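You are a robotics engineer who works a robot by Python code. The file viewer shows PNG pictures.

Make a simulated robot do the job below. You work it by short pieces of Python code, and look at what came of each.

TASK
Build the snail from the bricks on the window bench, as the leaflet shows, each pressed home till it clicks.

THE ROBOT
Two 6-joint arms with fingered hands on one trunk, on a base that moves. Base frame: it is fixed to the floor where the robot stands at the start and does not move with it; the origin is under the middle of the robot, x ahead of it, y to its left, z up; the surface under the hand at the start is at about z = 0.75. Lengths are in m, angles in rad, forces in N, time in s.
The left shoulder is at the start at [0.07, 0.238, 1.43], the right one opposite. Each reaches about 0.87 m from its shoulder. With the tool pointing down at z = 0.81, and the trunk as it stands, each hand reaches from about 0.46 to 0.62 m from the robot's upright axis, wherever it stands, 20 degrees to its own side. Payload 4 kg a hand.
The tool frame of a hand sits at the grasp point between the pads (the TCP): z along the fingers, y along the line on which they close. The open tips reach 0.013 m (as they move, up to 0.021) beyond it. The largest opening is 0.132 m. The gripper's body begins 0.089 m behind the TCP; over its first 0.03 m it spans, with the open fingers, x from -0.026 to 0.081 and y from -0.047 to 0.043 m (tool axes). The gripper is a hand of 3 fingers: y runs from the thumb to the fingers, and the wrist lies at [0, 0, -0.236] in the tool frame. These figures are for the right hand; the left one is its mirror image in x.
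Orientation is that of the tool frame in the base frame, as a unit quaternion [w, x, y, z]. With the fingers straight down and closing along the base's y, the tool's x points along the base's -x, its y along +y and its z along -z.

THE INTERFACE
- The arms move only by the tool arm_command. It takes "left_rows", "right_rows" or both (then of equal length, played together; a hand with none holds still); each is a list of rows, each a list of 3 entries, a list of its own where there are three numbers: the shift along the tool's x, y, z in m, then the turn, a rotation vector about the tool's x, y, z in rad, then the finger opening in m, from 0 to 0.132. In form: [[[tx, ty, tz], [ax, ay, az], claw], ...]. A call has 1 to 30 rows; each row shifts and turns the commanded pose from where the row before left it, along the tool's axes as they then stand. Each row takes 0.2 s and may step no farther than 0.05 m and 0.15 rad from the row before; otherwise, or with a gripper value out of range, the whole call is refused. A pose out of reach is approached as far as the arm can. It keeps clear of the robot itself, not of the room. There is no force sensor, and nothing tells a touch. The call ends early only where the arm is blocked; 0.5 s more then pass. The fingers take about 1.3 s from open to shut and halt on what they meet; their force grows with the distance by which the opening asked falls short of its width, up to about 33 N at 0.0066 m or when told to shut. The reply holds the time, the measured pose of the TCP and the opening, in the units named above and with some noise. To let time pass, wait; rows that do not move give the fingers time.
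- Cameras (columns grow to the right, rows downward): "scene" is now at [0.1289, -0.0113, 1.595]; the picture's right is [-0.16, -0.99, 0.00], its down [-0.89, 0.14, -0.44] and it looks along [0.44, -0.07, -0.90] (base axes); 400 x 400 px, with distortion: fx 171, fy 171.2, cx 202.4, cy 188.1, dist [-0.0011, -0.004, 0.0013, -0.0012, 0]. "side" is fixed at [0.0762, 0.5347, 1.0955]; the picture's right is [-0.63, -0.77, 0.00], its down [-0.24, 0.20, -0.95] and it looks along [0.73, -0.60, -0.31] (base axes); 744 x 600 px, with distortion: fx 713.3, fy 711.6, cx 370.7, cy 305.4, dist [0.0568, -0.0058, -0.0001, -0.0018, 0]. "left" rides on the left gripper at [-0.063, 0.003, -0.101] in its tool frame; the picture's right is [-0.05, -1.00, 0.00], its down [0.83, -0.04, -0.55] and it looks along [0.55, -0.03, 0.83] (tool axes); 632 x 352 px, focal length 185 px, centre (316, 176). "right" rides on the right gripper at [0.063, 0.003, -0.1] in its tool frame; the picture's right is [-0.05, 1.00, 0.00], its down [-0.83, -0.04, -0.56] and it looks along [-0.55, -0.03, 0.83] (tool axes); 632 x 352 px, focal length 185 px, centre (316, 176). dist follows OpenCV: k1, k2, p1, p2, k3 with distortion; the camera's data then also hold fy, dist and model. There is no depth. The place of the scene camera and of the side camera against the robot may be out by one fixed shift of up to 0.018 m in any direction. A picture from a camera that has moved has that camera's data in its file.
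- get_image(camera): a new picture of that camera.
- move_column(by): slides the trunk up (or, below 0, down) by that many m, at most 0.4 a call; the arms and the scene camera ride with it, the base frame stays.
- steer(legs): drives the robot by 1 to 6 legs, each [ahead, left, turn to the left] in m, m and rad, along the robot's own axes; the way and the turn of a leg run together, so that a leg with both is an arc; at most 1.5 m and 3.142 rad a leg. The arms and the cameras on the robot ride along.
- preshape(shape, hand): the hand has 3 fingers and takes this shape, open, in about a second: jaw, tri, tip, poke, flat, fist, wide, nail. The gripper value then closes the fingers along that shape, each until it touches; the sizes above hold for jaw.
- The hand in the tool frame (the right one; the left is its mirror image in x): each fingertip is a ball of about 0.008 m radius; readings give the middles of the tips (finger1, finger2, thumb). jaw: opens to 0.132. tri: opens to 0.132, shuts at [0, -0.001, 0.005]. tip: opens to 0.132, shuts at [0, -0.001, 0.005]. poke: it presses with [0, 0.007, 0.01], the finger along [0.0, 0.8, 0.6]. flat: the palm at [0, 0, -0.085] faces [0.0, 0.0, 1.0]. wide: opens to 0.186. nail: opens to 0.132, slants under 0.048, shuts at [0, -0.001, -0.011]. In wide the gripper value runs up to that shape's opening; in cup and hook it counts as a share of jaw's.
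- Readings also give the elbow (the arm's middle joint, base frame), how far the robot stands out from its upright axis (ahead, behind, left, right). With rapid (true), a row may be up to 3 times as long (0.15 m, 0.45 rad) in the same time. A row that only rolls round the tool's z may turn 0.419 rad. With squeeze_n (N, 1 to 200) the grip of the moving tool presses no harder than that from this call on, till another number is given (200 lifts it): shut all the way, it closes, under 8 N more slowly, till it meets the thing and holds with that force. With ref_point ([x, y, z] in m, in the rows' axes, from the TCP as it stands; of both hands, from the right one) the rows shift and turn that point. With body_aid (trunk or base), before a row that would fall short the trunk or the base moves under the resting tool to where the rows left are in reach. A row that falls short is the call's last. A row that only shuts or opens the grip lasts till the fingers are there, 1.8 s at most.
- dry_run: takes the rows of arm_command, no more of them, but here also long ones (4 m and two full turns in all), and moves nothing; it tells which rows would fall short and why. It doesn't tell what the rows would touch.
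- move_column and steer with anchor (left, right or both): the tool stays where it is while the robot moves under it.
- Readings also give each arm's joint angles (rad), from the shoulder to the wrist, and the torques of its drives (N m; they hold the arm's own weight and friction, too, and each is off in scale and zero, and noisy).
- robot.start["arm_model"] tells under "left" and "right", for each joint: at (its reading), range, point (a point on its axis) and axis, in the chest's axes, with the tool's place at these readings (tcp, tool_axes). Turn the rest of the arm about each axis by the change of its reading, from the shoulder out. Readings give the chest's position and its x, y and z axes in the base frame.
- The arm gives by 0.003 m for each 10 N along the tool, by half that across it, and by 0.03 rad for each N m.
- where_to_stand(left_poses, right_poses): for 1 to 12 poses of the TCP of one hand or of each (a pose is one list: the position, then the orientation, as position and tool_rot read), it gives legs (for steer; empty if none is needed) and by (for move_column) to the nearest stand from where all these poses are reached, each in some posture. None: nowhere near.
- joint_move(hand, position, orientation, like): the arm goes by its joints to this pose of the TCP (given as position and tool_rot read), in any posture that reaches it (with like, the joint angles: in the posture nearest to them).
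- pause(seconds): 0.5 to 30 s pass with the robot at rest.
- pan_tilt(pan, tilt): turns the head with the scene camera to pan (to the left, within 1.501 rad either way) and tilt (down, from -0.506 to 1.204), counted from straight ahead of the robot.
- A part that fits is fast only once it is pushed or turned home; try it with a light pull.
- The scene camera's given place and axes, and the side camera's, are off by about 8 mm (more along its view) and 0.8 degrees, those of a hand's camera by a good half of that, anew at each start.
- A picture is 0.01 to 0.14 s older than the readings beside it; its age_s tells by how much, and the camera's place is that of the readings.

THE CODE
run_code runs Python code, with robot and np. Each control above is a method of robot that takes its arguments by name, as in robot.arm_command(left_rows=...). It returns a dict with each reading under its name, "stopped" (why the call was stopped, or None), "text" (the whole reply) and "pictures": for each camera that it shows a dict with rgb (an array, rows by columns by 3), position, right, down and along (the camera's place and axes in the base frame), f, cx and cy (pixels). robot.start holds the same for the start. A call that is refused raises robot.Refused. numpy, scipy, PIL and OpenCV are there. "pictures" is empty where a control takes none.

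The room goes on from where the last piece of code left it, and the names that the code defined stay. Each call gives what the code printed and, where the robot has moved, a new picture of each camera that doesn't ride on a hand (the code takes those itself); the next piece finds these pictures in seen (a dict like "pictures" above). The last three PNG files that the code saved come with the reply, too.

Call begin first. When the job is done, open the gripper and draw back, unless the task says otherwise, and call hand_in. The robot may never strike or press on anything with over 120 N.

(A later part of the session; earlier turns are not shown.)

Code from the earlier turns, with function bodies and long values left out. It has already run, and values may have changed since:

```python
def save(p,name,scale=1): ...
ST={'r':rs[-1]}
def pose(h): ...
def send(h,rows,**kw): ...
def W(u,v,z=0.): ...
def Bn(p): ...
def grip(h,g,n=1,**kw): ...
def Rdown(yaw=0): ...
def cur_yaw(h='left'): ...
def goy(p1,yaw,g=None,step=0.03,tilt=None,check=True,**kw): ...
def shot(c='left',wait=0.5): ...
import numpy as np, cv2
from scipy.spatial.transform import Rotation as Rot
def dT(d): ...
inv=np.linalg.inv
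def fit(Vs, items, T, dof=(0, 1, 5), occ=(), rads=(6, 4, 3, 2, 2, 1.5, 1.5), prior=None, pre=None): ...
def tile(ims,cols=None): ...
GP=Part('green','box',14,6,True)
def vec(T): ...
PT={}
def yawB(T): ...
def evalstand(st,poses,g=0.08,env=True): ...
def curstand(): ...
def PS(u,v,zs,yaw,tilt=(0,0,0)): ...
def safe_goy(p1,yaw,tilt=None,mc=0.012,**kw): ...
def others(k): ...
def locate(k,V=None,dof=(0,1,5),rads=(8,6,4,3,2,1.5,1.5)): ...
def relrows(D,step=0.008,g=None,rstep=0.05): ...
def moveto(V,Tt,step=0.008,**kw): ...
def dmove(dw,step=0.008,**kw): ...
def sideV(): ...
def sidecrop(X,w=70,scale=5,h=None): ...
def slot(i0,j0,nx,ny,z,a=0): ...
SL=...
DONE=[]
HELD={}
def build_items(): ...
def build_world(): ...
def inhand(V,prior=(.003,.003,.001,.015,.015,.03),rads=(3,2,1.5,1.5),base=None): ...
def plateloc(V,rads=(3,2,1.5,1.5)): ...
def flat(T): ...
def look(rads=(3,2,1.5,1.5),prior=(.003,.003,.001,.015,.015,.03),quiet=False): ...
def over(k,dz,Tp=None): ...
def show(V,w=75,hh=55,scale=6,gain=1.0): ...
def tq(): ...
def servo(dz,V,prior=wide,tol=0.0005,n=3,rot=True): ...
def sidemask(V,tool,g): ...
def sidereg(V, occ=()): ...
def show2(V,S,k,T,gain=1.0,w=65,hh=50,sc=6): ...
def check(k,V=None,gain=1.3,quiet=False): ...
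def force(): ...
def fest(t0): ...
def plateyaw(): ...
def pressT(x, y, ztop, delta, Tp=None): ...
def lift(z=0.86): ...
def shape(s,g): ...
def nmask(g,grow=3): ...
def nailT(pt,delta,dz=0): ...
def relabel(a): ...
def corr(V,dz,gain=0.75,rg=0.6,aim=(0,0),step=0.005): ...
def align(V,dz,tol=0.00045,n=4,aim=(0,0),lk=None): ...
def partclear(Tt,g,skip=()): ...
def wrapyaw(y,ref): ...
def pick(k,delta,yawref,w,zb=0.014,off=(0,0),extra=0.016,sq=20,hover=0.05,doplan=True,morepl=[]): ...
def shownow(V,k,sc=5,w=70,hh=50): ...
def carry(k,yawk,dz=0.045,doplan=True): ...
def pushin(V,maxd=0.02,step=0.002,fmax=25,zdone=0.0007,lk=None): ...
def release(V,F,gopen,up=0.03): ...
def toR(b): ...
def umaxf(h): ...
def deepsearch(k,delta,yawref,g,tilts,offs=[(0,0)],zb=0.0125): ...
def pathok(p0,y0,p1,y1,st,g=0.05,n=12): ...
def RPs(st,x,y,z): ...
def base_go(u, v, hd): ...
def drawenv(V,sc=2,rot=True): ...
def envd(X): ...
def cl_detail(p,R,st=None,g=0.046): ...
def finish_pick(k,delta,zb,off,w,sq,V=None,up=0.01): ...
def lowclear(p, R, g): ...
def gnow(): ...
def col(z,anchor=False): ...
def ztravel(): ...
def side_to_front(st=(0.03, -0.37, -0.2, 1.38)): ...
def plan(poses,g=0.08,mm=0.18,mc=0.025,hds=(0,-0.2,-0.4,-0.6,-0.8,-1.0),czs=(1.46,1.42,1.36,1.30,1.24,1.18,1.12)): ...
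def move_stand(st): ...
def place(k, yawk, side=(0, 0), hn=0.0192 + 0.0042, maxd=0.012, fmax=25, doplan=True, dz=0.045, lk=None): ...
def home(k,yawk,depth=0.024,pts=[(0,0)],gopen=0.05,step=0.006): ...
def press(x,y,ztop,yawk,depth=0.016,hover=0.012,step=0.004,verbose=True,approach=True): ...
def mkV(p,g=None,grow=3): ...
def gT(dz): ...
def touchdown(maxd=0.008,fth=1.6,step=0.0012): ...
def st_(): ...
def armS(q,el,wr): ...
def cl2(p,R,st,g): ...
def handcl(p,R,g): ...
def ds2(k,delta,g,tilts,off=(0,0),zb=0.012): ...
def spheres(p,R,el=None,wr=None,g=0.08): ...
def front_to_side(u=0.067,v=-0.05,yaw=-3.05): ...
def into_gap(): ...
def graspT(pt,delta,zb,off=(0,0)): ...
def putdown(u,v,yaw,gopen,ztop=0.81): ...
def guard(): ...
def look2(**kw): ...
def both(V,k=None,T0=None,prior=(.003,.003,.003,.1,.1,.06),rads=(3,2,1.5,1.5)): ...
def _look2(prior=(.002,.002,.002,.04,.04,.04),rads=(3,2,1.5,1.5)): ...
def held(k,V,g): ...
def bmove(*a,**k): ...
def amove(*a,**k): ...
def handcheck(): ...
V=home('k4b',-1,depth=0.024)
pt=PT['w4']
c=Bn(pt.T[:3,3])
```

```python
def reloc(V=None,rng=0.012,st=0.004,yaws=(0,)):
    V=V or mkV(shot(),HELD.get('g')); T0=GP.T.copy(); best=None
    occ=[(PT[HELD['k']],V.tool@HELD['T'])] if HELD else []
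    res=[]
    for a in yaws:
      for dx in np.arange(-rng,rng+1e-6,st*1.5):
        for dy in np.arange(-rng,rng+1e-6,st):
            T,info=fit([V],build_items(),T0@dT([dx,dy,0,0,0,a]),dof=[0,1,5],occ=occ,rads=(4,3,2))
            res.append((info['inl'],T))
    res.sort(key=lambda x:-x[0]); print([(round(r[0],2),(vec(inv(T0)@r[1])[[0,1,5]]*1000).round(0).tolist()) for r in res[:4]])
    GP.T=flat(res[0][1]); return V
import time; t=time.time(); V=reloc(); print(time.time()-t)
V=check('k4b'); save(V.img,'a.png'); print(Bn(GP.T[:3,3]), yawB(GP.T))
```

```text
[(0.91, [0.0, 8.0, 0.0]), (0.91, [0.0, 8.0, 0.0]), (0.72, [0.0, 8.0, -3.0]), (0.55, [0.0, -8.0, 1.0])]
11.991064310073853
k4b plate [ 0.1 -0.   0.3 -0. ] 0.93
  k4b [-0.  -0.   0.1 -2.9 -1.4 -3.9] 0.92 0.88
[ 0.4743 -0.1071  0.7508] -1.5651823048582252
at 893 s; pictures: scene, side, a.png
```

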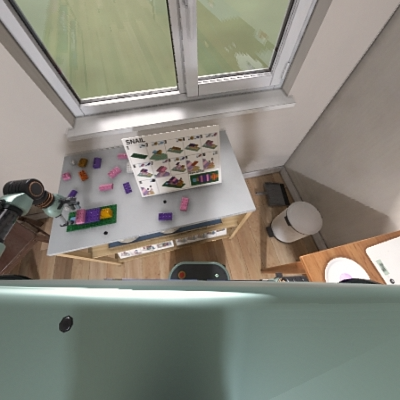

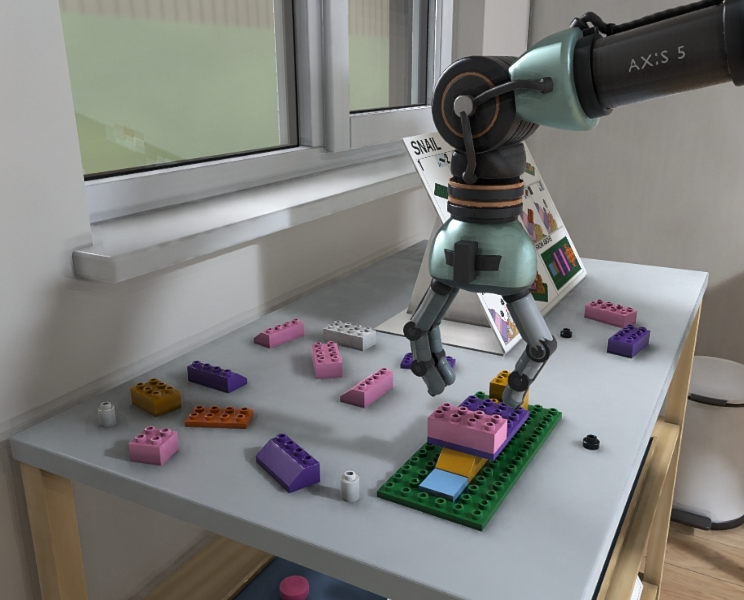

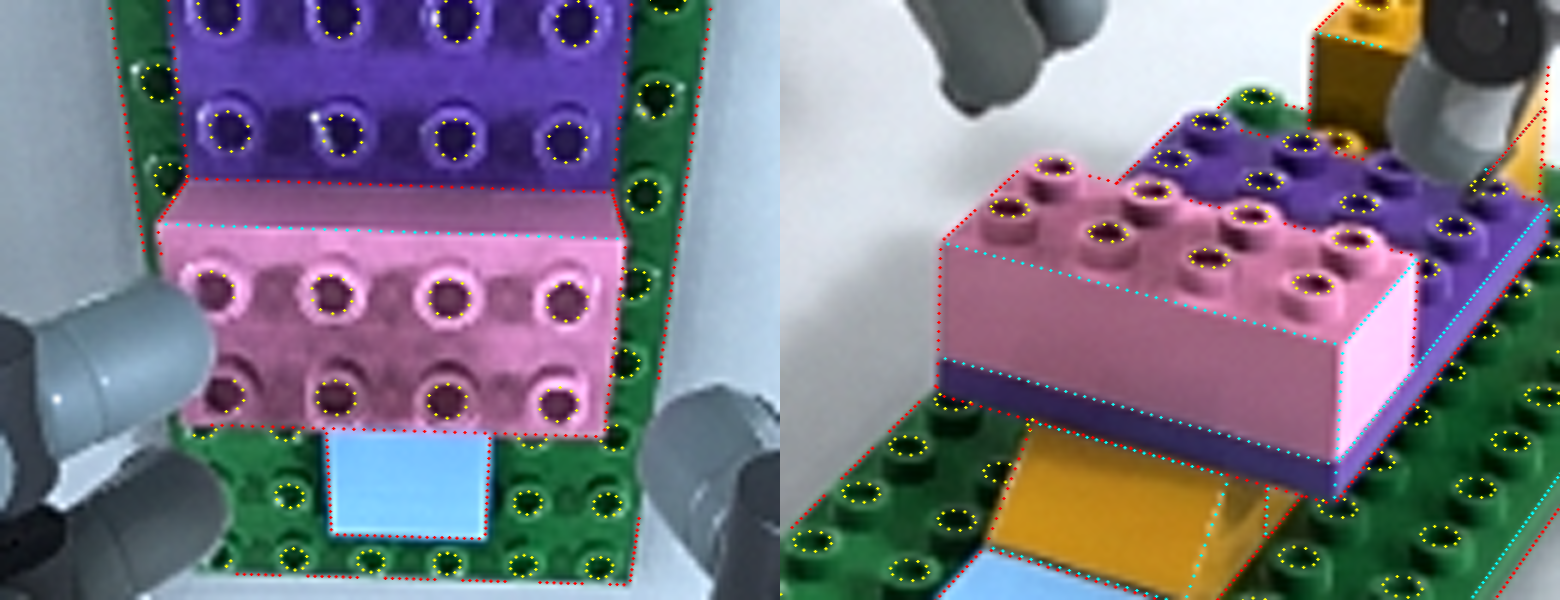

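```python
lift(0.86)
for k,dl,ref in [('w4',np.pi,-1.5),('k4a',np.pi,-2.4),('k4a',0,0.6)]:
    pt=PT[k]; c=Bn(pt.T[:3,3]); yw=wrapyaw(yawB(pt.T)+dl,ref); Tg=graspT(pt,dl,0.0105)
    t=time.time(); pl=plan(PS(c[0],c[1],[0.765,0.86],yw),g=0.08); print(k,yw,pl,partclear(Tg,0.08,[k]),handcl(Tg[:3,3],Tg[:3,:3],0.08),time.time()-t)
```

```text
no full plan
w4 -1.6125372411288001 (array([ 0.0303, -0.42  , -0.4   ,  1.24  ]), np.float64(0.1488428039470957), np.float64(0.019901094895307107)) (0.0046, 'ksa') [0.0197 0.0502 0.0757 0.1063] 0.6541924476623535
k4a -2.4554157406105412 (array([ 0.035, -0.5  , -0.2  ,  1.24 ]), np.float64(0.19806284294924326), np.float64(0.08150983304740483)) (0.0106, 'w4') [0.0861 0.1576 0.1012 0.1392] 0.04169583320617676
k4a 0.6861769129792519 (array([ 0.035, -0.5  , -0.2  ,  1.24 ]), np.float64(0.19806284294924326), np.float64(0.07108616941526423)) (0.0114, 'ksb') [0.0941 0.1652 0.0711 0.1261] 0.04846382141113281
at 894 s; pictures: scene, side
```

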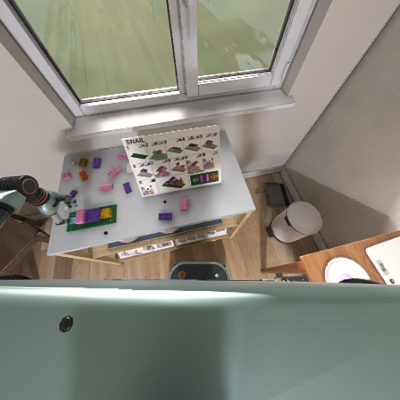

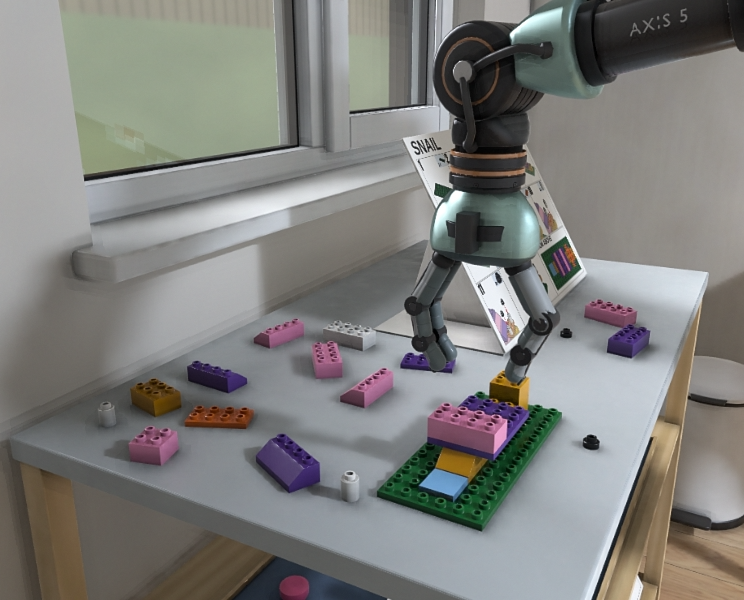

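```python
pt=PT['w4']; TILT=[0,-0.07,0]; Tg=graspT(pt,np.pi,0.0105); TILT=[0,0,0]
print(handcl(Tg[:3,3],Tg[:3,:3],0.078),partclear(Tg,0.078,['w4']))
tl=Rot.from_matrix(Tg[:3,:3]@Rdown(-1.6125).T).as_rotvec(); print(tl)
pl=plan(PS(0.733,-0.289,[0.765,0.80],-1.6125,tl)+PS(0.733,-0.22,[0.80,0.85],-1.6125,tl)+PS(0.6,-0.15,[0.86],-1.6125),g=0.08); print(pl)
```

```text
[0.0346 0.059  0.0754 0.1066] (0.0051, 'ksa')
[-0.0666 -0.0216 -0.    ]
(array([ 0.0303, -0.46  , -0.4   ,  1.24  ]), np.float64(0.22677864405371806), np.float64(0.034248901291117954))
at 894 s; pictures: none, as the robot has not moved
```

```python
def tmove(p1,yaw,tilt=(0,0,0),mc=0.015,step=0.015,lowc=0.004,n=12):
    p0,R0=pose('left'); y0=cur_yaw(); T0=Rot.from_matrix(R0@Rdown(y0).T).as_rotvec(); T1=np.array(tilt,float)
    ps=[(p0+(p1-p0)*s,Rot.from_rotvec(T0+(T1-T0)*s).as_matrix()@Rdown(y0+(yaw-y0)*s),y0+(yaw-y0)*s) for s in np.linspace(0,1,n)]
    m,cl,Q=evalstand(curstand(),ps,gnow()); assert m>0.03 and cl>mc,('path',m,cl)
    lc=min(lowclear(p,R,gnow()) for p,R,_ in ps[2:]); assert lc>lowc,('low',lc)
    guard(); r=goy(p1,yaw,tilt=T1,step=step); guard(); return r
grip('left',0.078)
amove(W(0.52,-0.12,0.86),-1.5)
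move_stand(pl[0]); print(Bn(pose('left')[0]),cur_yaw())
tmove(W(0.62,-0.16,0.86),-1.6125,step=0.025)
tmove(W(0.733,-0.22,0.83),-1.6125,tl,step=0.02)
tmove(W(0.733,-0.27,0.81),-1.6125,tl)
V=locate('w4'); save(tile([V.rgb if hasattr(V,'rgb') else shot()['rgb']]),'a.png')
```

```text
base [-0.0043 -0.5308 -0.404 ]
base [ 0.0277 -0.4631 -0.408 ]
stand [ 0.0276 -0.4634 -0.408   1.2415] tcp [ 0.6249 -0.1644  0.8607]
[ 0.6249 -0.1644  0.8607] -1.704792387847545
w4 moved [1.2 0.3 0.  0.  0.  2. ] 363 0.93 0.18
at 907 s; pictures: scene, side, a.png
```

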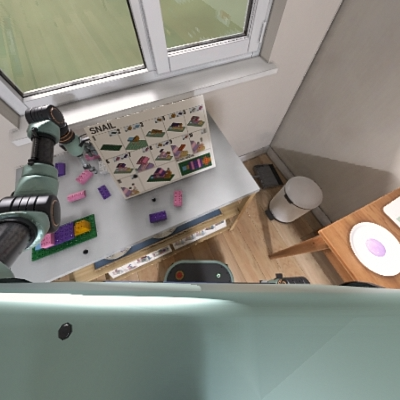

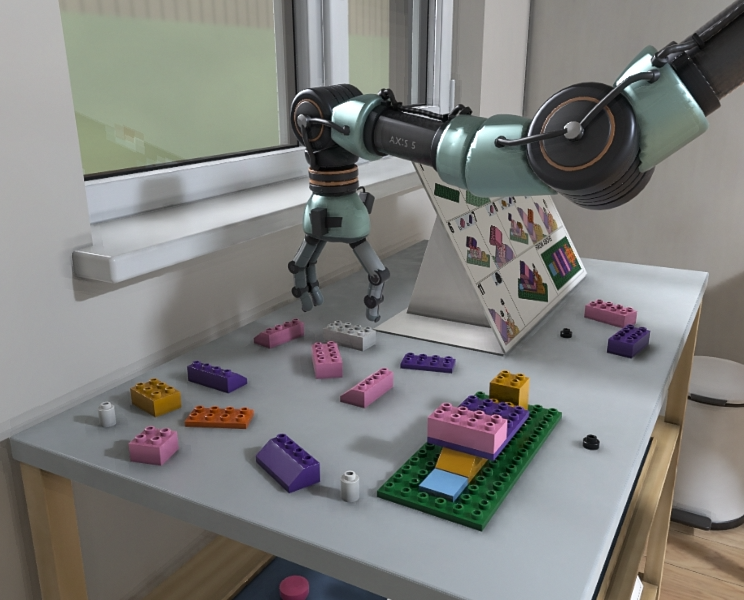

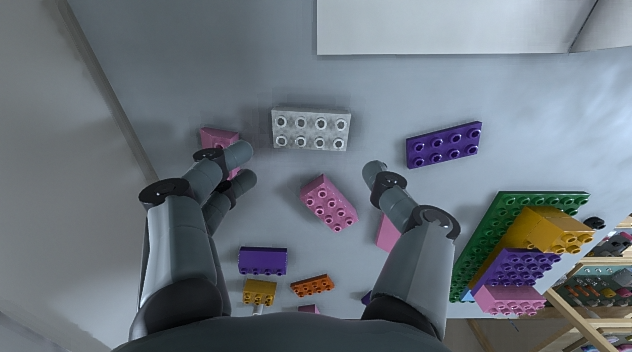

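```python
tmove(np.r_[PT['w4'].T[:2,3],0.797],-1.6125,tl,step=0.01)
TILT=[0,-0.07,0]
try: V=finish_pick('w4',np.pi,0.0105,(0,0),0.064,18)
finally: TILT=[0,0,0]
for i in range(2):
    send('left',[[[0,0,0],[0,0,0],0.0]]*8); V=mkV(shot(),HELD['g']); ih=inhand(V,(.003,.003,.002,.05,.05,.03)); print(ST['r']['left_grip_width'],ih[0].round(1),ih[1])
save(shownow(V,'w4',sc=4,w=100,hh=70),'a.png')
```

```text
w4 moved [-0.9  0.2  0.   0.   0.   1.4] 363 0.93 0.19
w4 moved [ 0.4  0.2  0.   0.   0.  -6.2] 363 0.94 0.18
w4 moved [-0.3  0.1  0.   0.   0.   0. ] 355 0.94 0.21
  grasp err [-0.1 -0.2  1.5 -1.5 -1.6  3.6]
w4 moved [0.2 0.9 0.  0.  0.  1.9] 355 0.95 0.19
  grasp err [ 0.2 -0.7 -0.4 -2.1 -2.1  2.5]
w4 moved [ 0.  -0.5  0.   0.   0.  -2.2] 307 0.94 0.22
  width 0.0578 0.0576 inhand [-0.2  0.   0.5  3.  -3.1 -0.2] 0.95
0.0576 [-0.2  0.   0.5  2.2 -3.5 -0.6] 0.94
0.0576 [-0.2  0.   0.6  1.9 -3.4 -0.8] 0.94
at 922 s; pictures: scene, side, a.png
```

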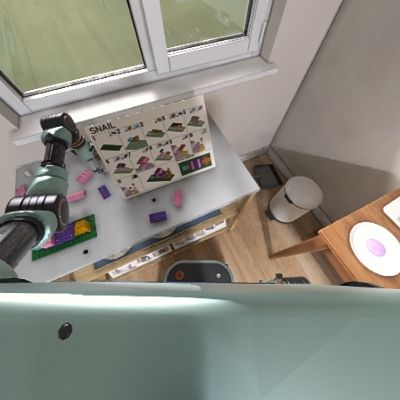

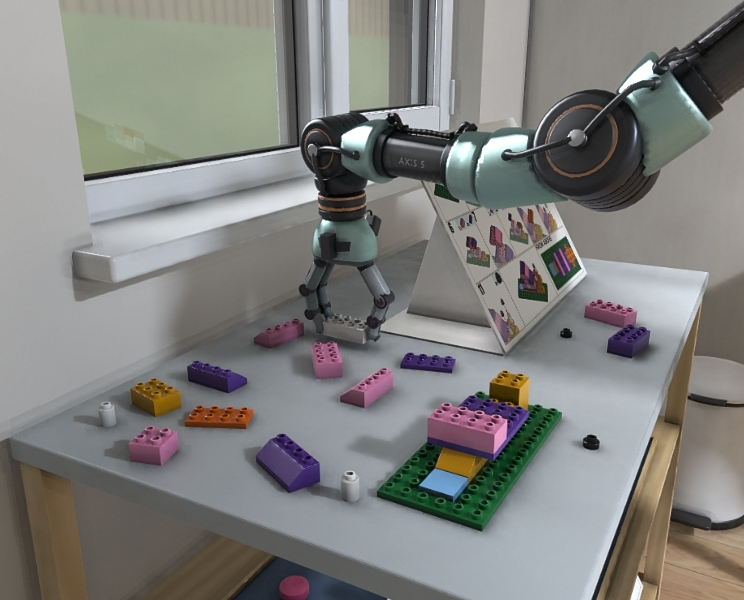

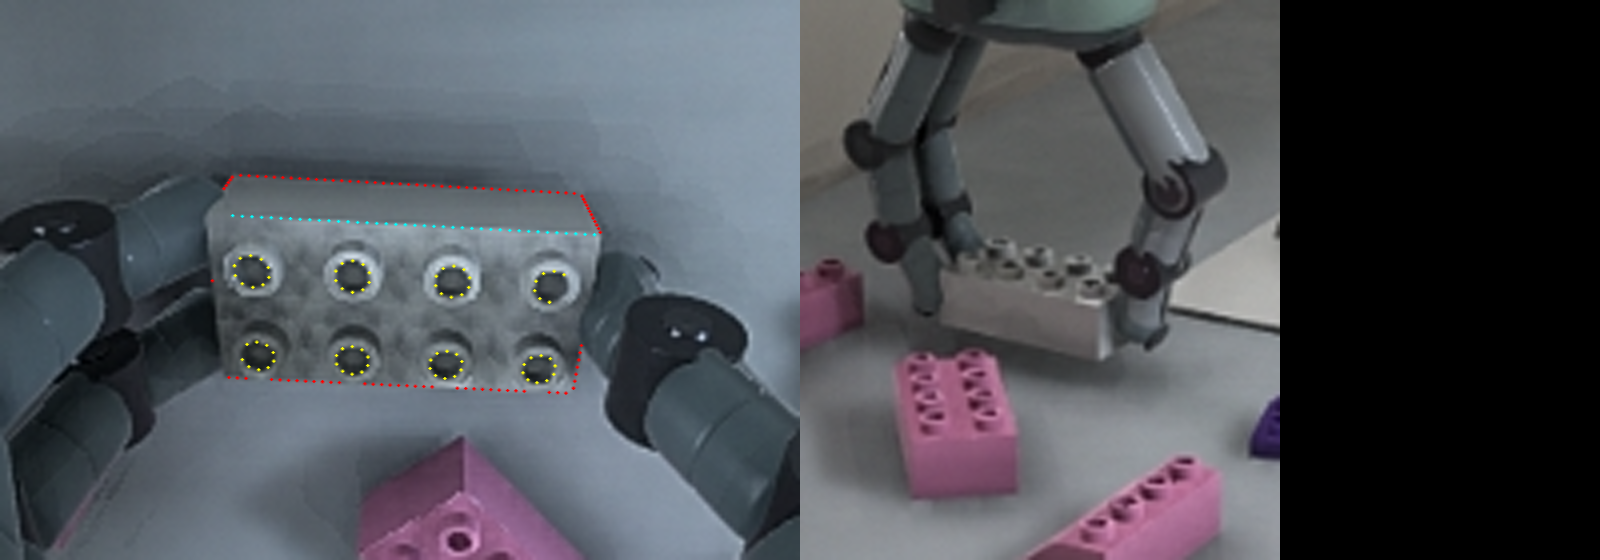

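```python
tmove(np.r_[pose('left')[0][:2],0.81],-1.6125,tl,step=0.012,lowc=-0.05)
tmove(W(0.725,-0.22,0.835),-1.6125,tl,step=0.02)
tmove(W(0.58,-0.14,0.87),-1.6,tl,step=0.025)
handcheck()
V=carry('w4',-1,dz=0.045)
corr(V,0.03,gain=1,rg=1,aim=(0.003,0)); V=look2()
V=align(V,0.0265,aim=(0.002,0),tol=0.001,n=2)
save(shownow(V,'w4',sc=4,w=100,hh=70),'a.png')
```

```text
Traceback (most recent call last):
  File "code113", line 3, in <module>
    tmove(W(0.58,-0.14,0.87),-1.6,tl,step=0.025)
    ~~~~~^^^^^^^^^^^^^^^^^^^^^^^^^^^^^^^^^^^^^^^
  File "code111", line 4, in tmove
    m,cl,Q=evalstand(curstand(),ps,gnow()); assert m>0.03 and cl>mc,('path',m,cl)
                                                   ^^^^^^^^^^^^^^^^
AssertionError: ('path', -1, -1)
at 924 s; pictures: scene, side
```

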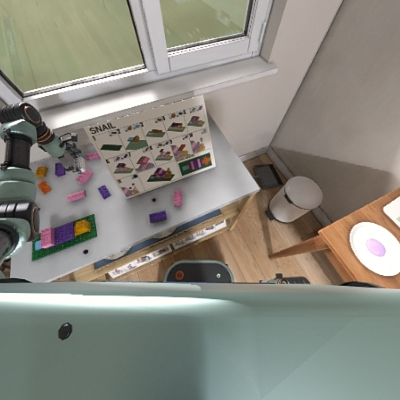

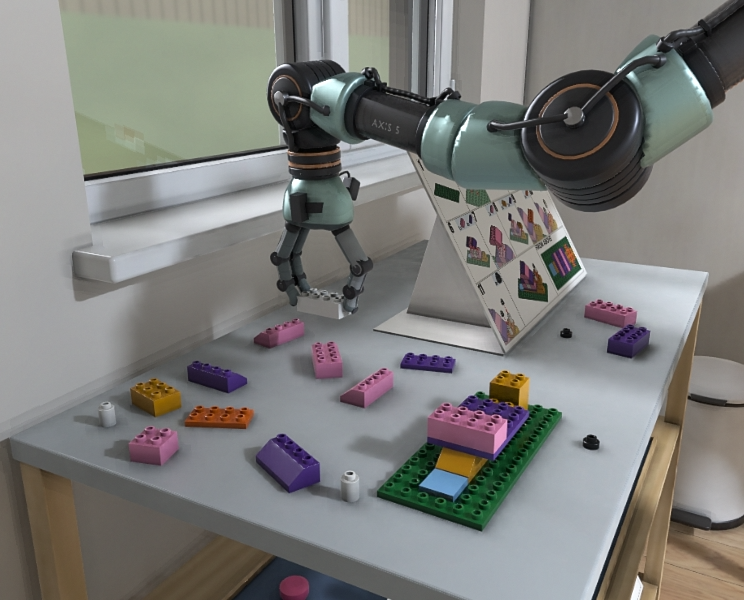

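```python
tmove(W(0.66,-0.18,0.85),-1.6,tl,step=0.025)
col(1.36,True); print(curstand(),Bn(pose('left')[0]))
tmove(W(0.55,-0.14,0.87),-1.6,tl,step=0.025)
handcheck()
V=carry('w4',-1,dz=0.045)
corr(V,0.03,gain=1,rg=1,aim=(0.003,0)); V=look2()
V=align(V,0.0265,aim=(0.002,0),tol=0.001,n=2)
save(shownow(V,'w4',sc=4,w=100,hh=70),'a.png'); print(np.arctan2(SL['w4'][1,0],SL['w4'][0,0]))
```

```text
[ 0.0276 -0.4634 -0.408   1.3599] [ 0.6578 -0.1782  0.8491]
  inhand [  0.1   0.2  -3.7  18.2 -25.6   5.1] 0.94 0.0574
carry yaw -1.567 clear (0.0062, 'k4b')
(array([ 0.035 , -0.46  , -0.2   ,  1.3596]), np.float64(0.4784858252882409), np.float64(0.1951087161099697))
base [ 0.0286 -0.4638 -0.189 ]
stand [ 0.0286 -0.4638 -0.189   1.3588] tcp [ 0.4701 -0.0372  0.8696]
  w4 [-0.1 -0.1 44.7 -6.4 88.9 -0.1] 0.85 0.88
      plate [ 0.3 -0.3  1.3  1.5] inhand [ -0.2  -0.1  -4.  -13.1  21.5   1.5] 0.0572
  w4 [ 2.2 -0.7 31.4 -6.9  2.7 -0. ] 0.89 0.89
      plate [-0.5 -0.3  0.2 -1.3] inhand [ -0.2  -0.1  -4.  -15.9  25.    2. ] 0.0572
  w4 [ 2.8  0.2 26.2  1.1  0.1  0.8] 0.91 0.9
      plate [-0.7 -0.5  0.7  0.6] inhand [ -0.2  -0.1  -4.  -16.2  23.6   3.1] 0.0572
0.0
at 936 s; pictures: scene, side, a.png
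```

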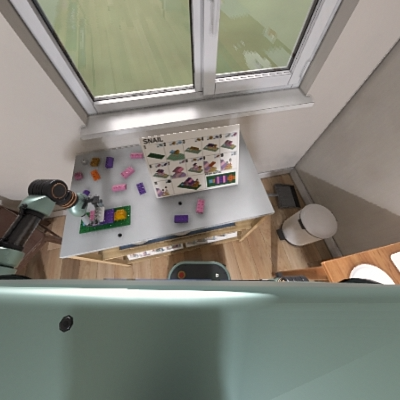

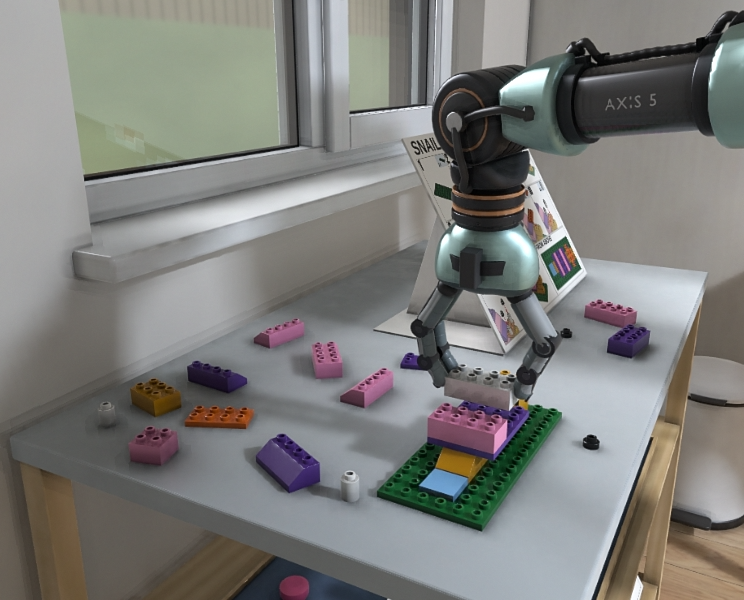

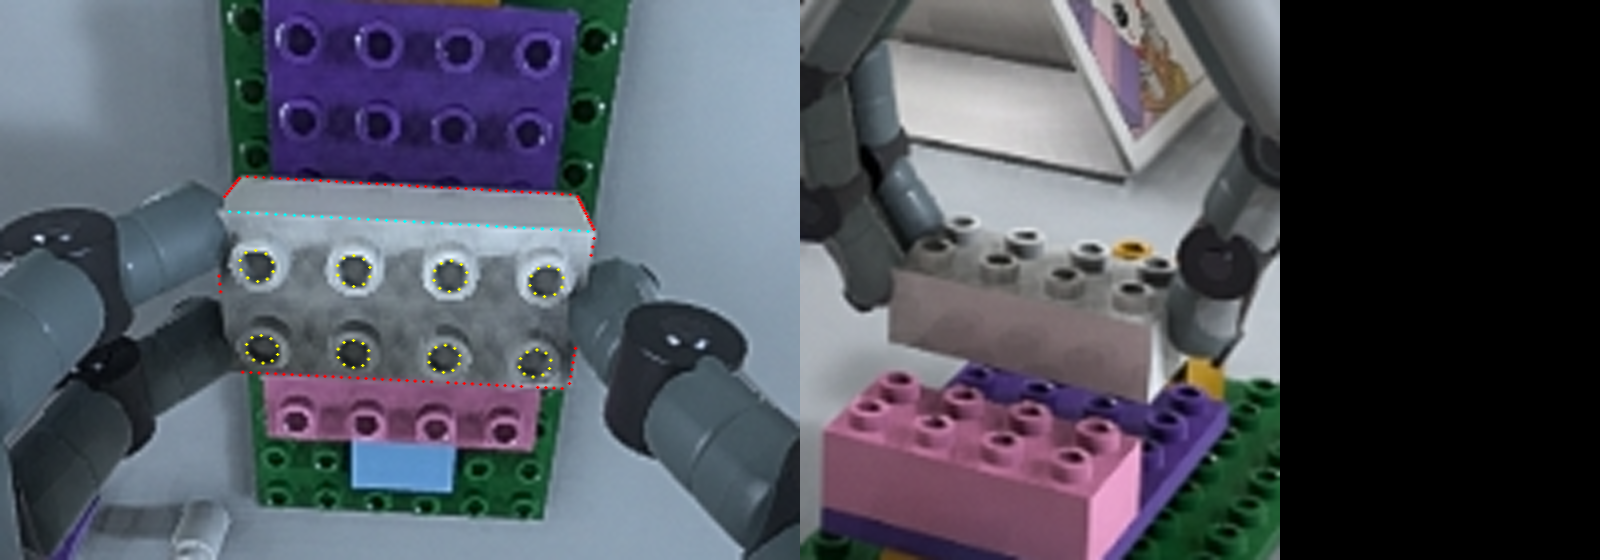

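```python
V=align(V,0.012,aim=(0.0012,0),tol=0.001,n=1)
V=align(V,0.0062,aim=(0.0003,0),tol=0.0005,n=5)
save(shownow(V,'w4',sc=4,w=100,hh=70),'a.png')
```

```text
w4 [ 1.4 -0.5 11.9 -1.2 -4.1  1.2] 0.92 0.9
      plate [ 0.1  0.5  1.1 -0.2] inhand [ -0.3  -0.2  -4.2 -17.9  19.8   3.5] 0.0572
  w4 [ 1.5  0.9  5.6 -2.1 -4.9  1.6] 0.95 0.9
      plate [-0.1  0.2  0.8  1.7] inhand [ -0.3  -0.2  -4.2 -18.9  18.7   3.8] 0.0572
  w4 [-0.  -0.6  6.  -0.2  4.1  1.6] 0.93 0.9
      plate [-0.3 -0.2  0.7 -1. ] inhand [ -0.3  -0.2  -4.2 -17.9  19.    3.7] 0.0572
  w4 [-0.3 -0.1  6.2 -0.3  4.   1.2] 0.93 0.89
      plate [ 0.2 -0.4  0.4  0.2] inhand [ -0.3  -0.2  -4.2 -18.   19.5   3.5] 0.0572
  w4 [ 0.6  0.2  5.5 -1.7 -5.5  1.2] 0.92 0.9
      plate [ 0.2 -0.2  0.3 -1.6] inhand [ -0.3  -0.2  -4.2 -17.8  19.1   3.6] 0.0572
at 942 s; pictures: scene, side, a.png
```

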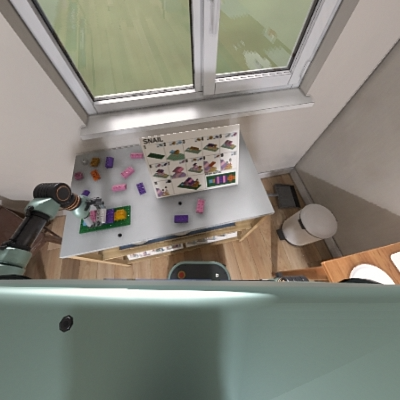

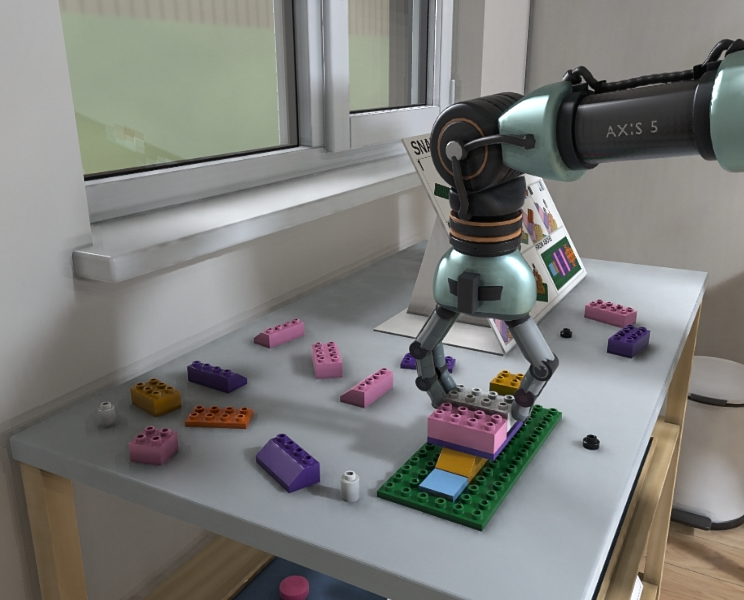

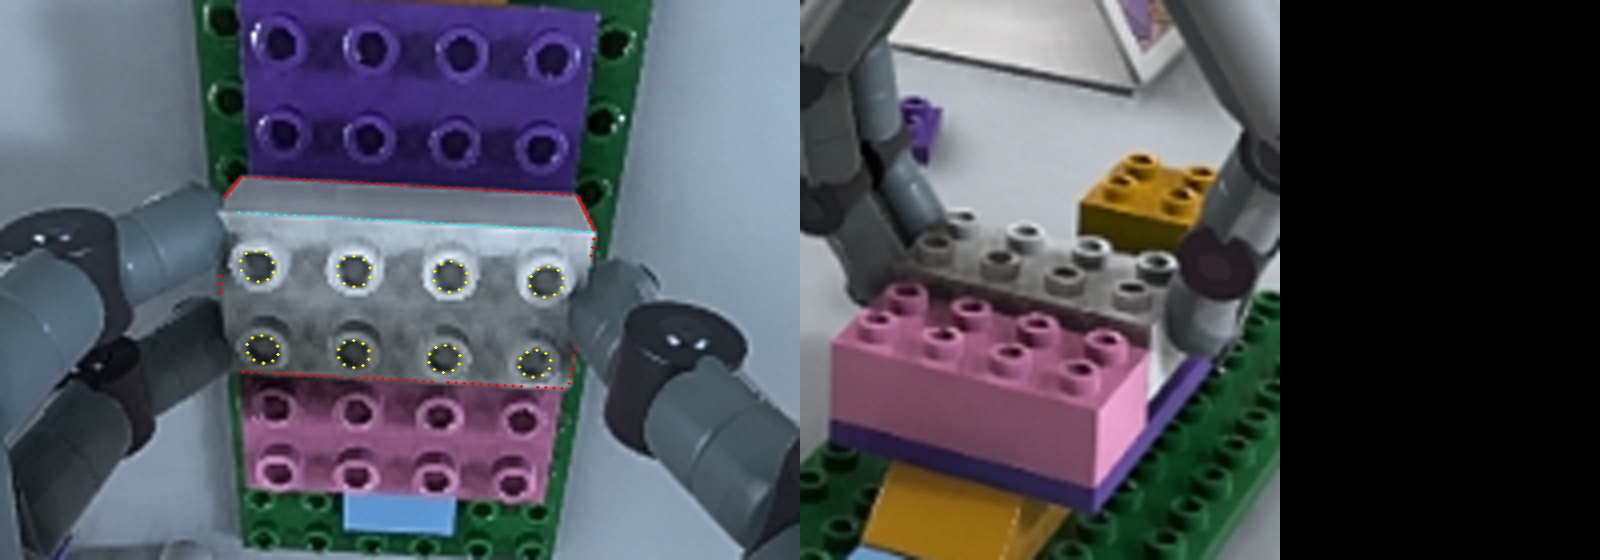

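```python
V=pushin(V,maxd=0.018,fmax=19)
save(shownow(V,'w4',sc=4,w=100,hh=70),'a.png'); print(V.err*1000,V.F)
```

```text
w4 [ 1.3 -0.6  4.2 -2.6 -3.9  1.7] 0.92 0.91
      plate [0.3 0.7 0.4 0.1] inhand [ -0.3  -0.2  -4.1 -17.6  20.8   4. ] 0.0572
    d 2 F 0.9
  w4 [ 1.3 -0.3  4.1 -3.4  4.1  1. ] 0.93 0.9
      plate [-0.   0.   0.3  2.4] inhand [ -0.5  -0.2  -3.9 -19.   27.5   3.5] 0.0572
    d 4 F 4.1
  w4 [ 1.3 -0.3  4.1 -3.6  4.1  1.6] 0.93 0.91
      plate [-0.1 -0.6  0.1 -1.4] inhand [ -0.5  -0.4  -3.5 -19.6  27.7   4.5] 0.0572
    d 6 F 6.6
    not entering
[ 1.3027 -0.3332  4.104  -3.6212  4.0888  1.5804] 6.586617905712341
at 945 s; pictures: scene, side, a.png
```

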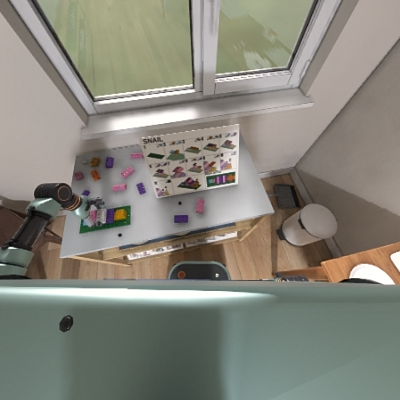

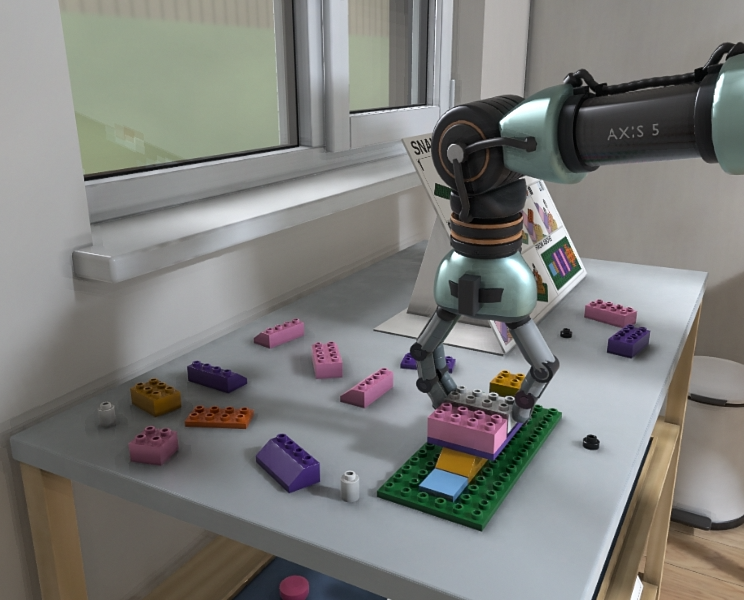

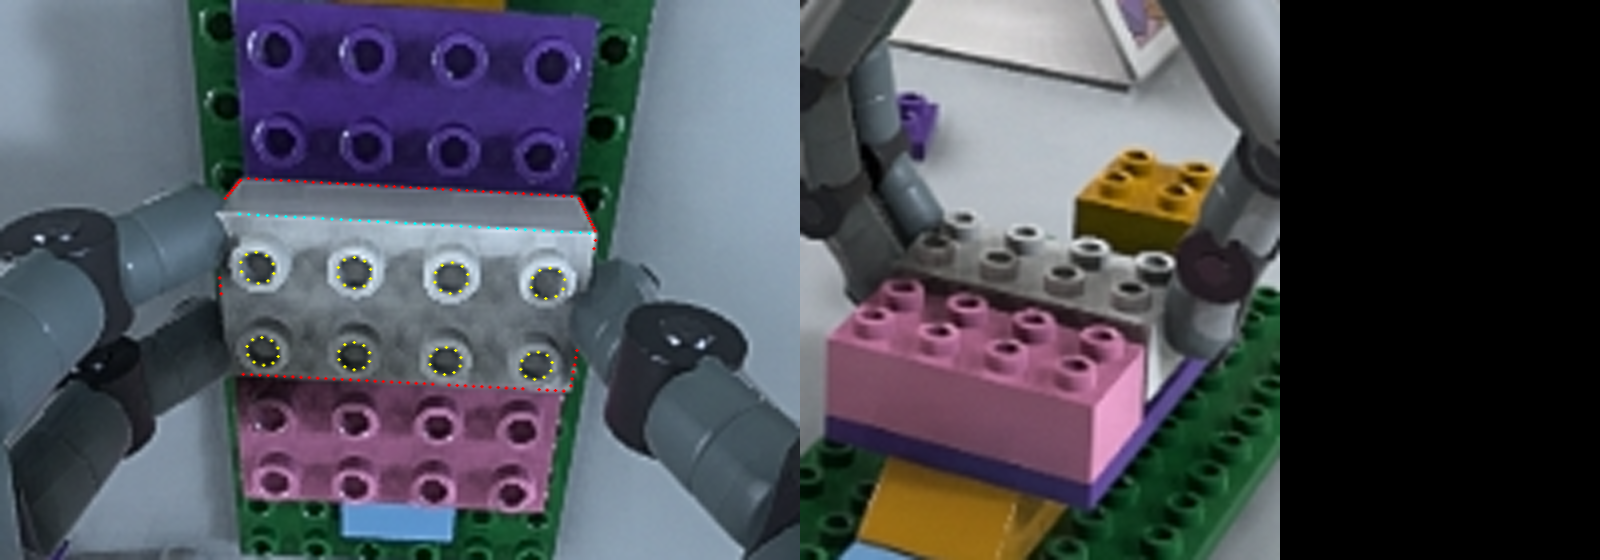

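```python
def insert(V,aim=(0,0),tries=4,maxd=0.018,fmax=19,dz=0.0058,tol=0.0005,lk=None,first=True):
    lk=lk or look2
    for t in range(tries):
        if t>0 or not first:
            dmove([0,0,max(0,V.F)/1600+0.002],0.003); V=lk()
        V=align(V,dz,aim=aim,tol=tol,n=5,lk=lk)
        V=pushin(V,maxd,fmax=fmax,lk=lk)
        if V.err[2]<0.0038: return V
    return V
V=insert(V,aim=(-0.0001,0),first=False)
save(shownow(V,'w4',sc=4,w=100,hh=70),'a.png'); print(V.err*1000,V.F)
```

```text
w4 [ 0.6 -0.6  6.3 -0.3 -2.3  1.8] 0.93 0.9
      plate [-0.6  0.8  0.   0.6] inhand [ -0.3  -0.3  -4.1 -15.8  22.3   4.1] 0.0572
  w4 [ 0.2 -0.2  5.6 -0.2 -3.6  2. ] 0.91 0.9
      plate [ 1.2 -0.4  0.  -0.7] inhand [ -0.3  -0.3  -4.1 -15.6  20.9   4.2] 0.0572
  w4 [ 0.8 -0.   4.1 -1.9  3.1  2.4] 0.93 0.9
      plate [-1.2 -0.2  1.2 -0.7] inhand [ -0.4  -0.3  -4.1 -16.7  27.2   4.5] 0.0572
    d 2 F -0.0
  w4 [ 0.   0.1  3.5 -1.8  2.3 -0.4] 0.93 0.9
      plate [ 1.2 -0.1  0.4  1.2] inhand [ -0.4  -0.3  -3.9 -16.7  26.6   3.1] 0.0572
    d 4 F 0.1
  w4 [ 0.1  0.   3.4 -1.6  7.3 -0.2] 0.92 0.89
      plate [-0.   0.1  0.3 -0.6] inhand [ -0.6  -0.3  -3.6 -17.7  30.6   3.6] 0.0572
    d 6 F 3.2
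  w4 [ 0.   0.1  3.2 -0.8  4.  -0.5] 0.93 0.89
      plate [-0.3  0.5 -0.4  2.3] inhand [ -0.5  -0.4  -3.3 -17.3  27.4   3.8] 0.0572
    d 8 F 6.9
  w4 [ 0.   0.1  3.   2.2  7.9 -0.8] 0.93 0.89
      plate [-0.1 -0.3  0.5 -1.5] inhand [ -0.5  -0.4  -2.9 -19.4  30.2   4.8] 0.0572
    d 11 F 12.1
  w4 [ 0.1  0.   0.7  6.2 18.6 -0.3] 0.93 0.88
      plate [ 0.9  0.1  0.3 -0.4] inhand [ -0.7  -0.5  -2.7 -17.5  40.4   5.7] 0.0572
    d 14 F 12.7
  w4 [ 0.1  0.   0.1 -3.  -0.3 -0. ] 0.94 0.89
    d 17 F 15.6
[ 0.0732  0.0338  0.0548 -2.997  -0.2634 -0.0276] 15.63118999781488
at 955 s; pictures: scene, side, a.png
```

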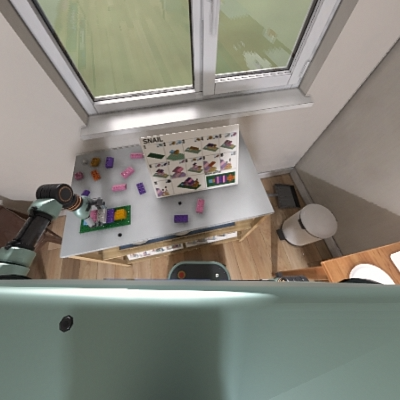

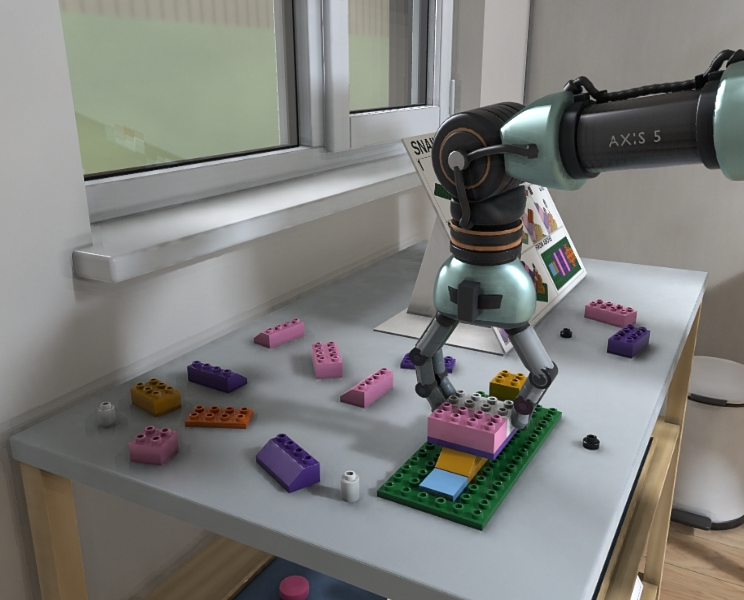

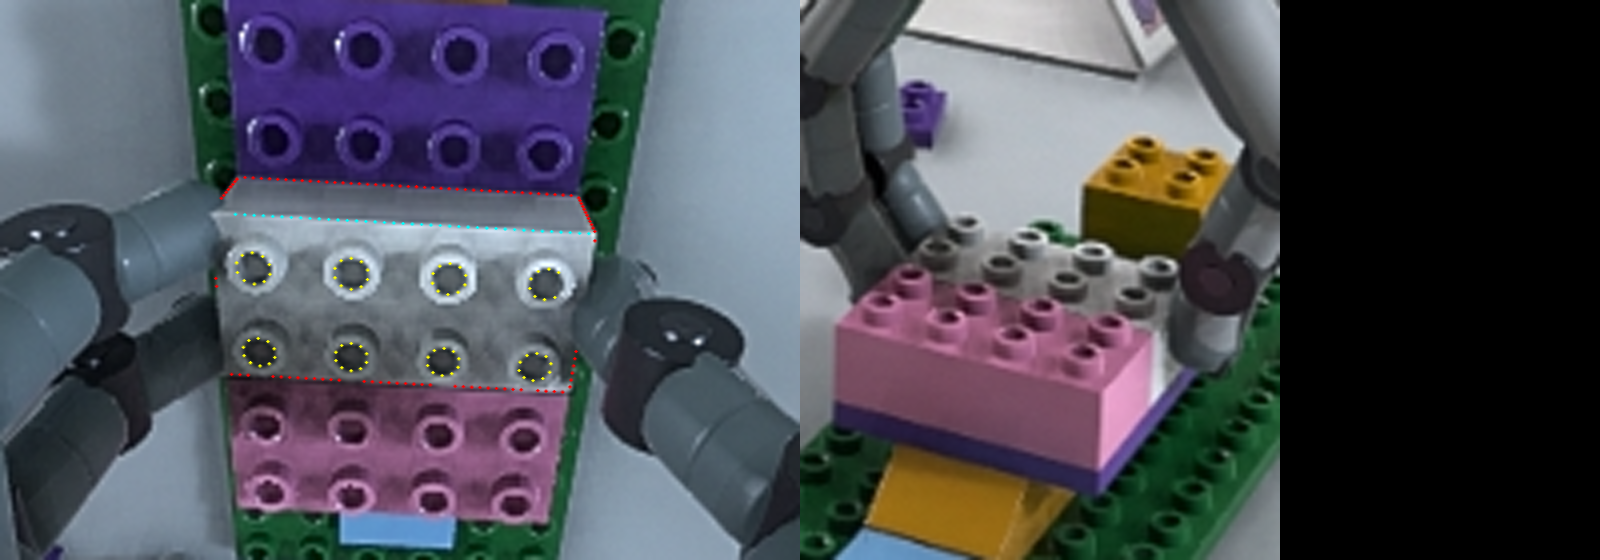

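```python
release(V,V.F,0.078)
V=home('w4',-1,depth=0.022,pts=[(0,-0.008)]); print(V.err*1000); save(V.img,'a.png'); print(DONE, Bn(GP.T[:3,3]), yawB(GP.T))
```

```text
press  | d6 [0.1 0.1 0.1] F8 | d12 [ 0.3 -1.7 -1.5] F18 | d18 [ 0.4  0.2 -4.9] F24 | d22 [ 0.4  0.3 -5.1] F32
w4 plate [-1.4 -0.6  0.8  0.9] 0.91
  w4 [ 0.2 -0.   0.1 -2.9 -2.5 -2.9] 0.88 0.9
[ 0.1771 -0.0077  0.0901 -2.8652 -2.4781 -2.8817]
['ys', 'tile', 'y4a', 'y4b', 'p46', 'y2', 'k4b', 'w4'] [ 0.4745 -0.1071  0.7508] -1.5634360249883643
at 979 s; pictures: scene, side, a.png
```

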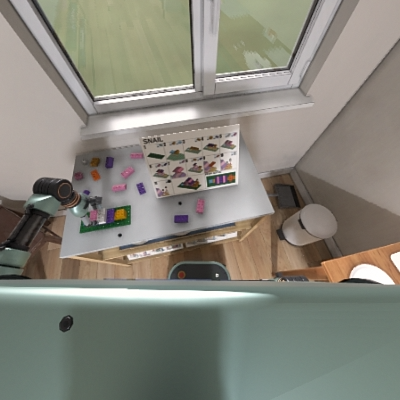

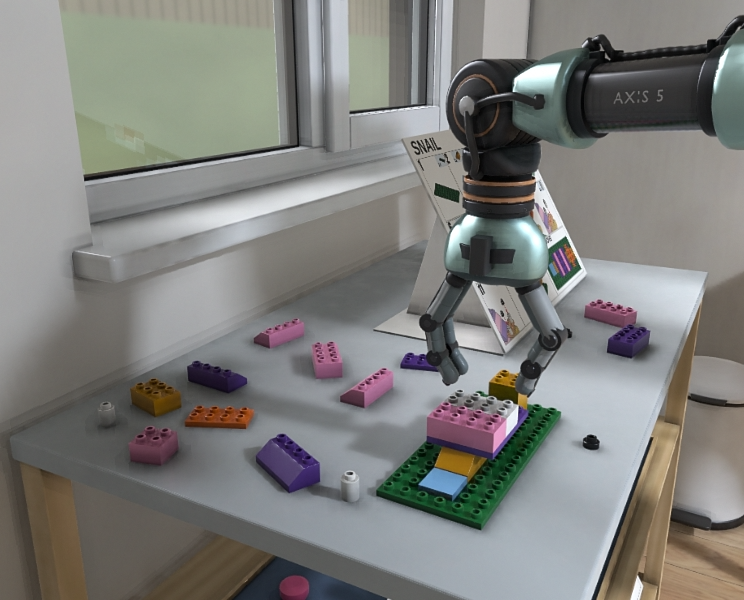

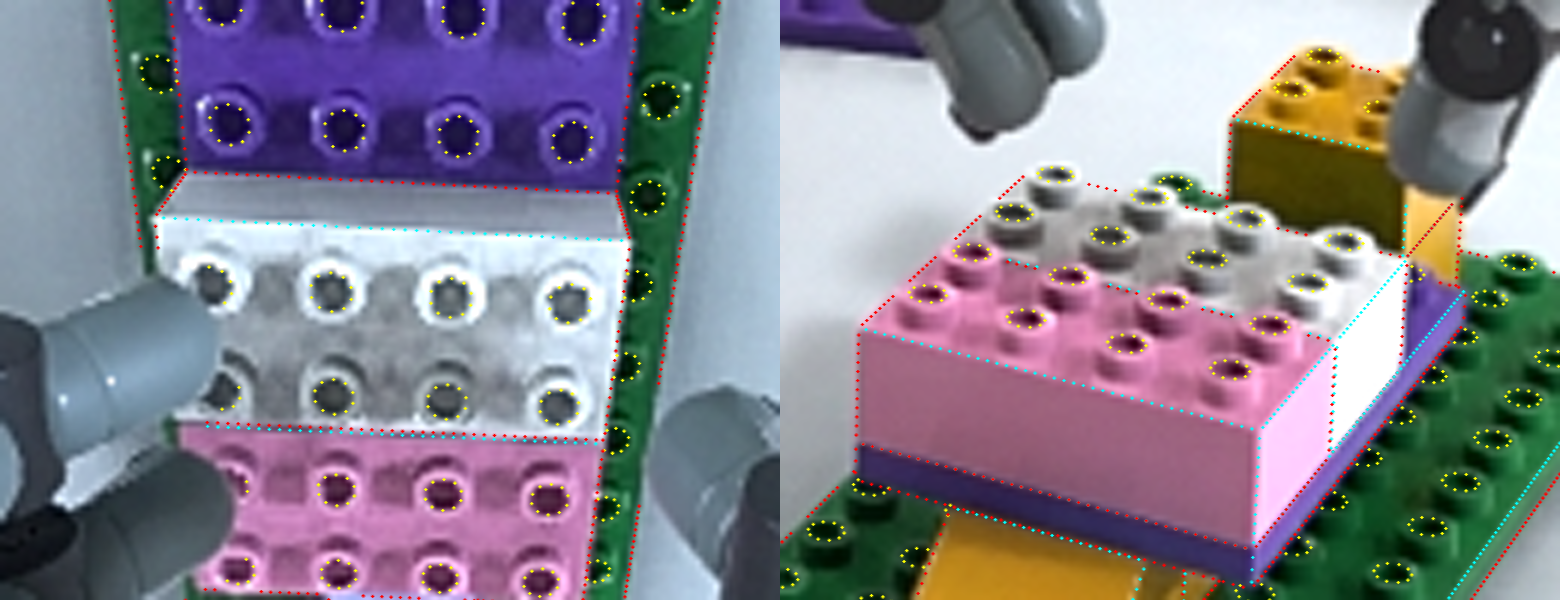

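```python
lift(0.86); grip('left',0.078)
amove(W(0.62,-0.17,0.86),-2.0)
V=pick('k4a',np.pi,-2.4,0.064,zb=0.0098,extra=0.016,sq=18)
save(shownow(V,'k4a',sc=4,w=90,hh=60),'a.png')
```

```text
pick k4a yaw -2.46 clear (0.0201, 'ksb')
(array([ 0.035, -0.46 , -0.19 ,  1.24 ]), np.float64(0.19328190327423966), np.float64(0.08150983304740483))
stand [ 0.0286 -0.4639 -0.189   1.2373] tcp [ 0.6198 -0.1689  0.8604]
k4a moved [-0.4  0.3  0.   0.   0.  -0.4] 363 0.96 0.16
k4a moved [1.2 0.  0.  0.  0.  2.7] 354 0.95 0.24
k4a moved [-1.2  0.1  0.   0.   0.  -1.3] 347 0.96 0.15
  grasp err [-0.8 -0.2 -1.3  2.1  0.6 -1.7]
k4a moved [ 0.2  0.3  0.   0.   0.  -0.1] 347 0.95 0.19
  grasp err [-0.6  0.1 -0.1  0.6  0.9  7.2]
k4a moved [ 0.1 -0.2  0.   0.   0.   4.6] 292 0.95 0.2
  width 0.0579 0.0579 inhand [-0.5  0.   0.7  4.2  5.5  1.9] 0.97
at 997 s; pictures: scene, side, a.png
```

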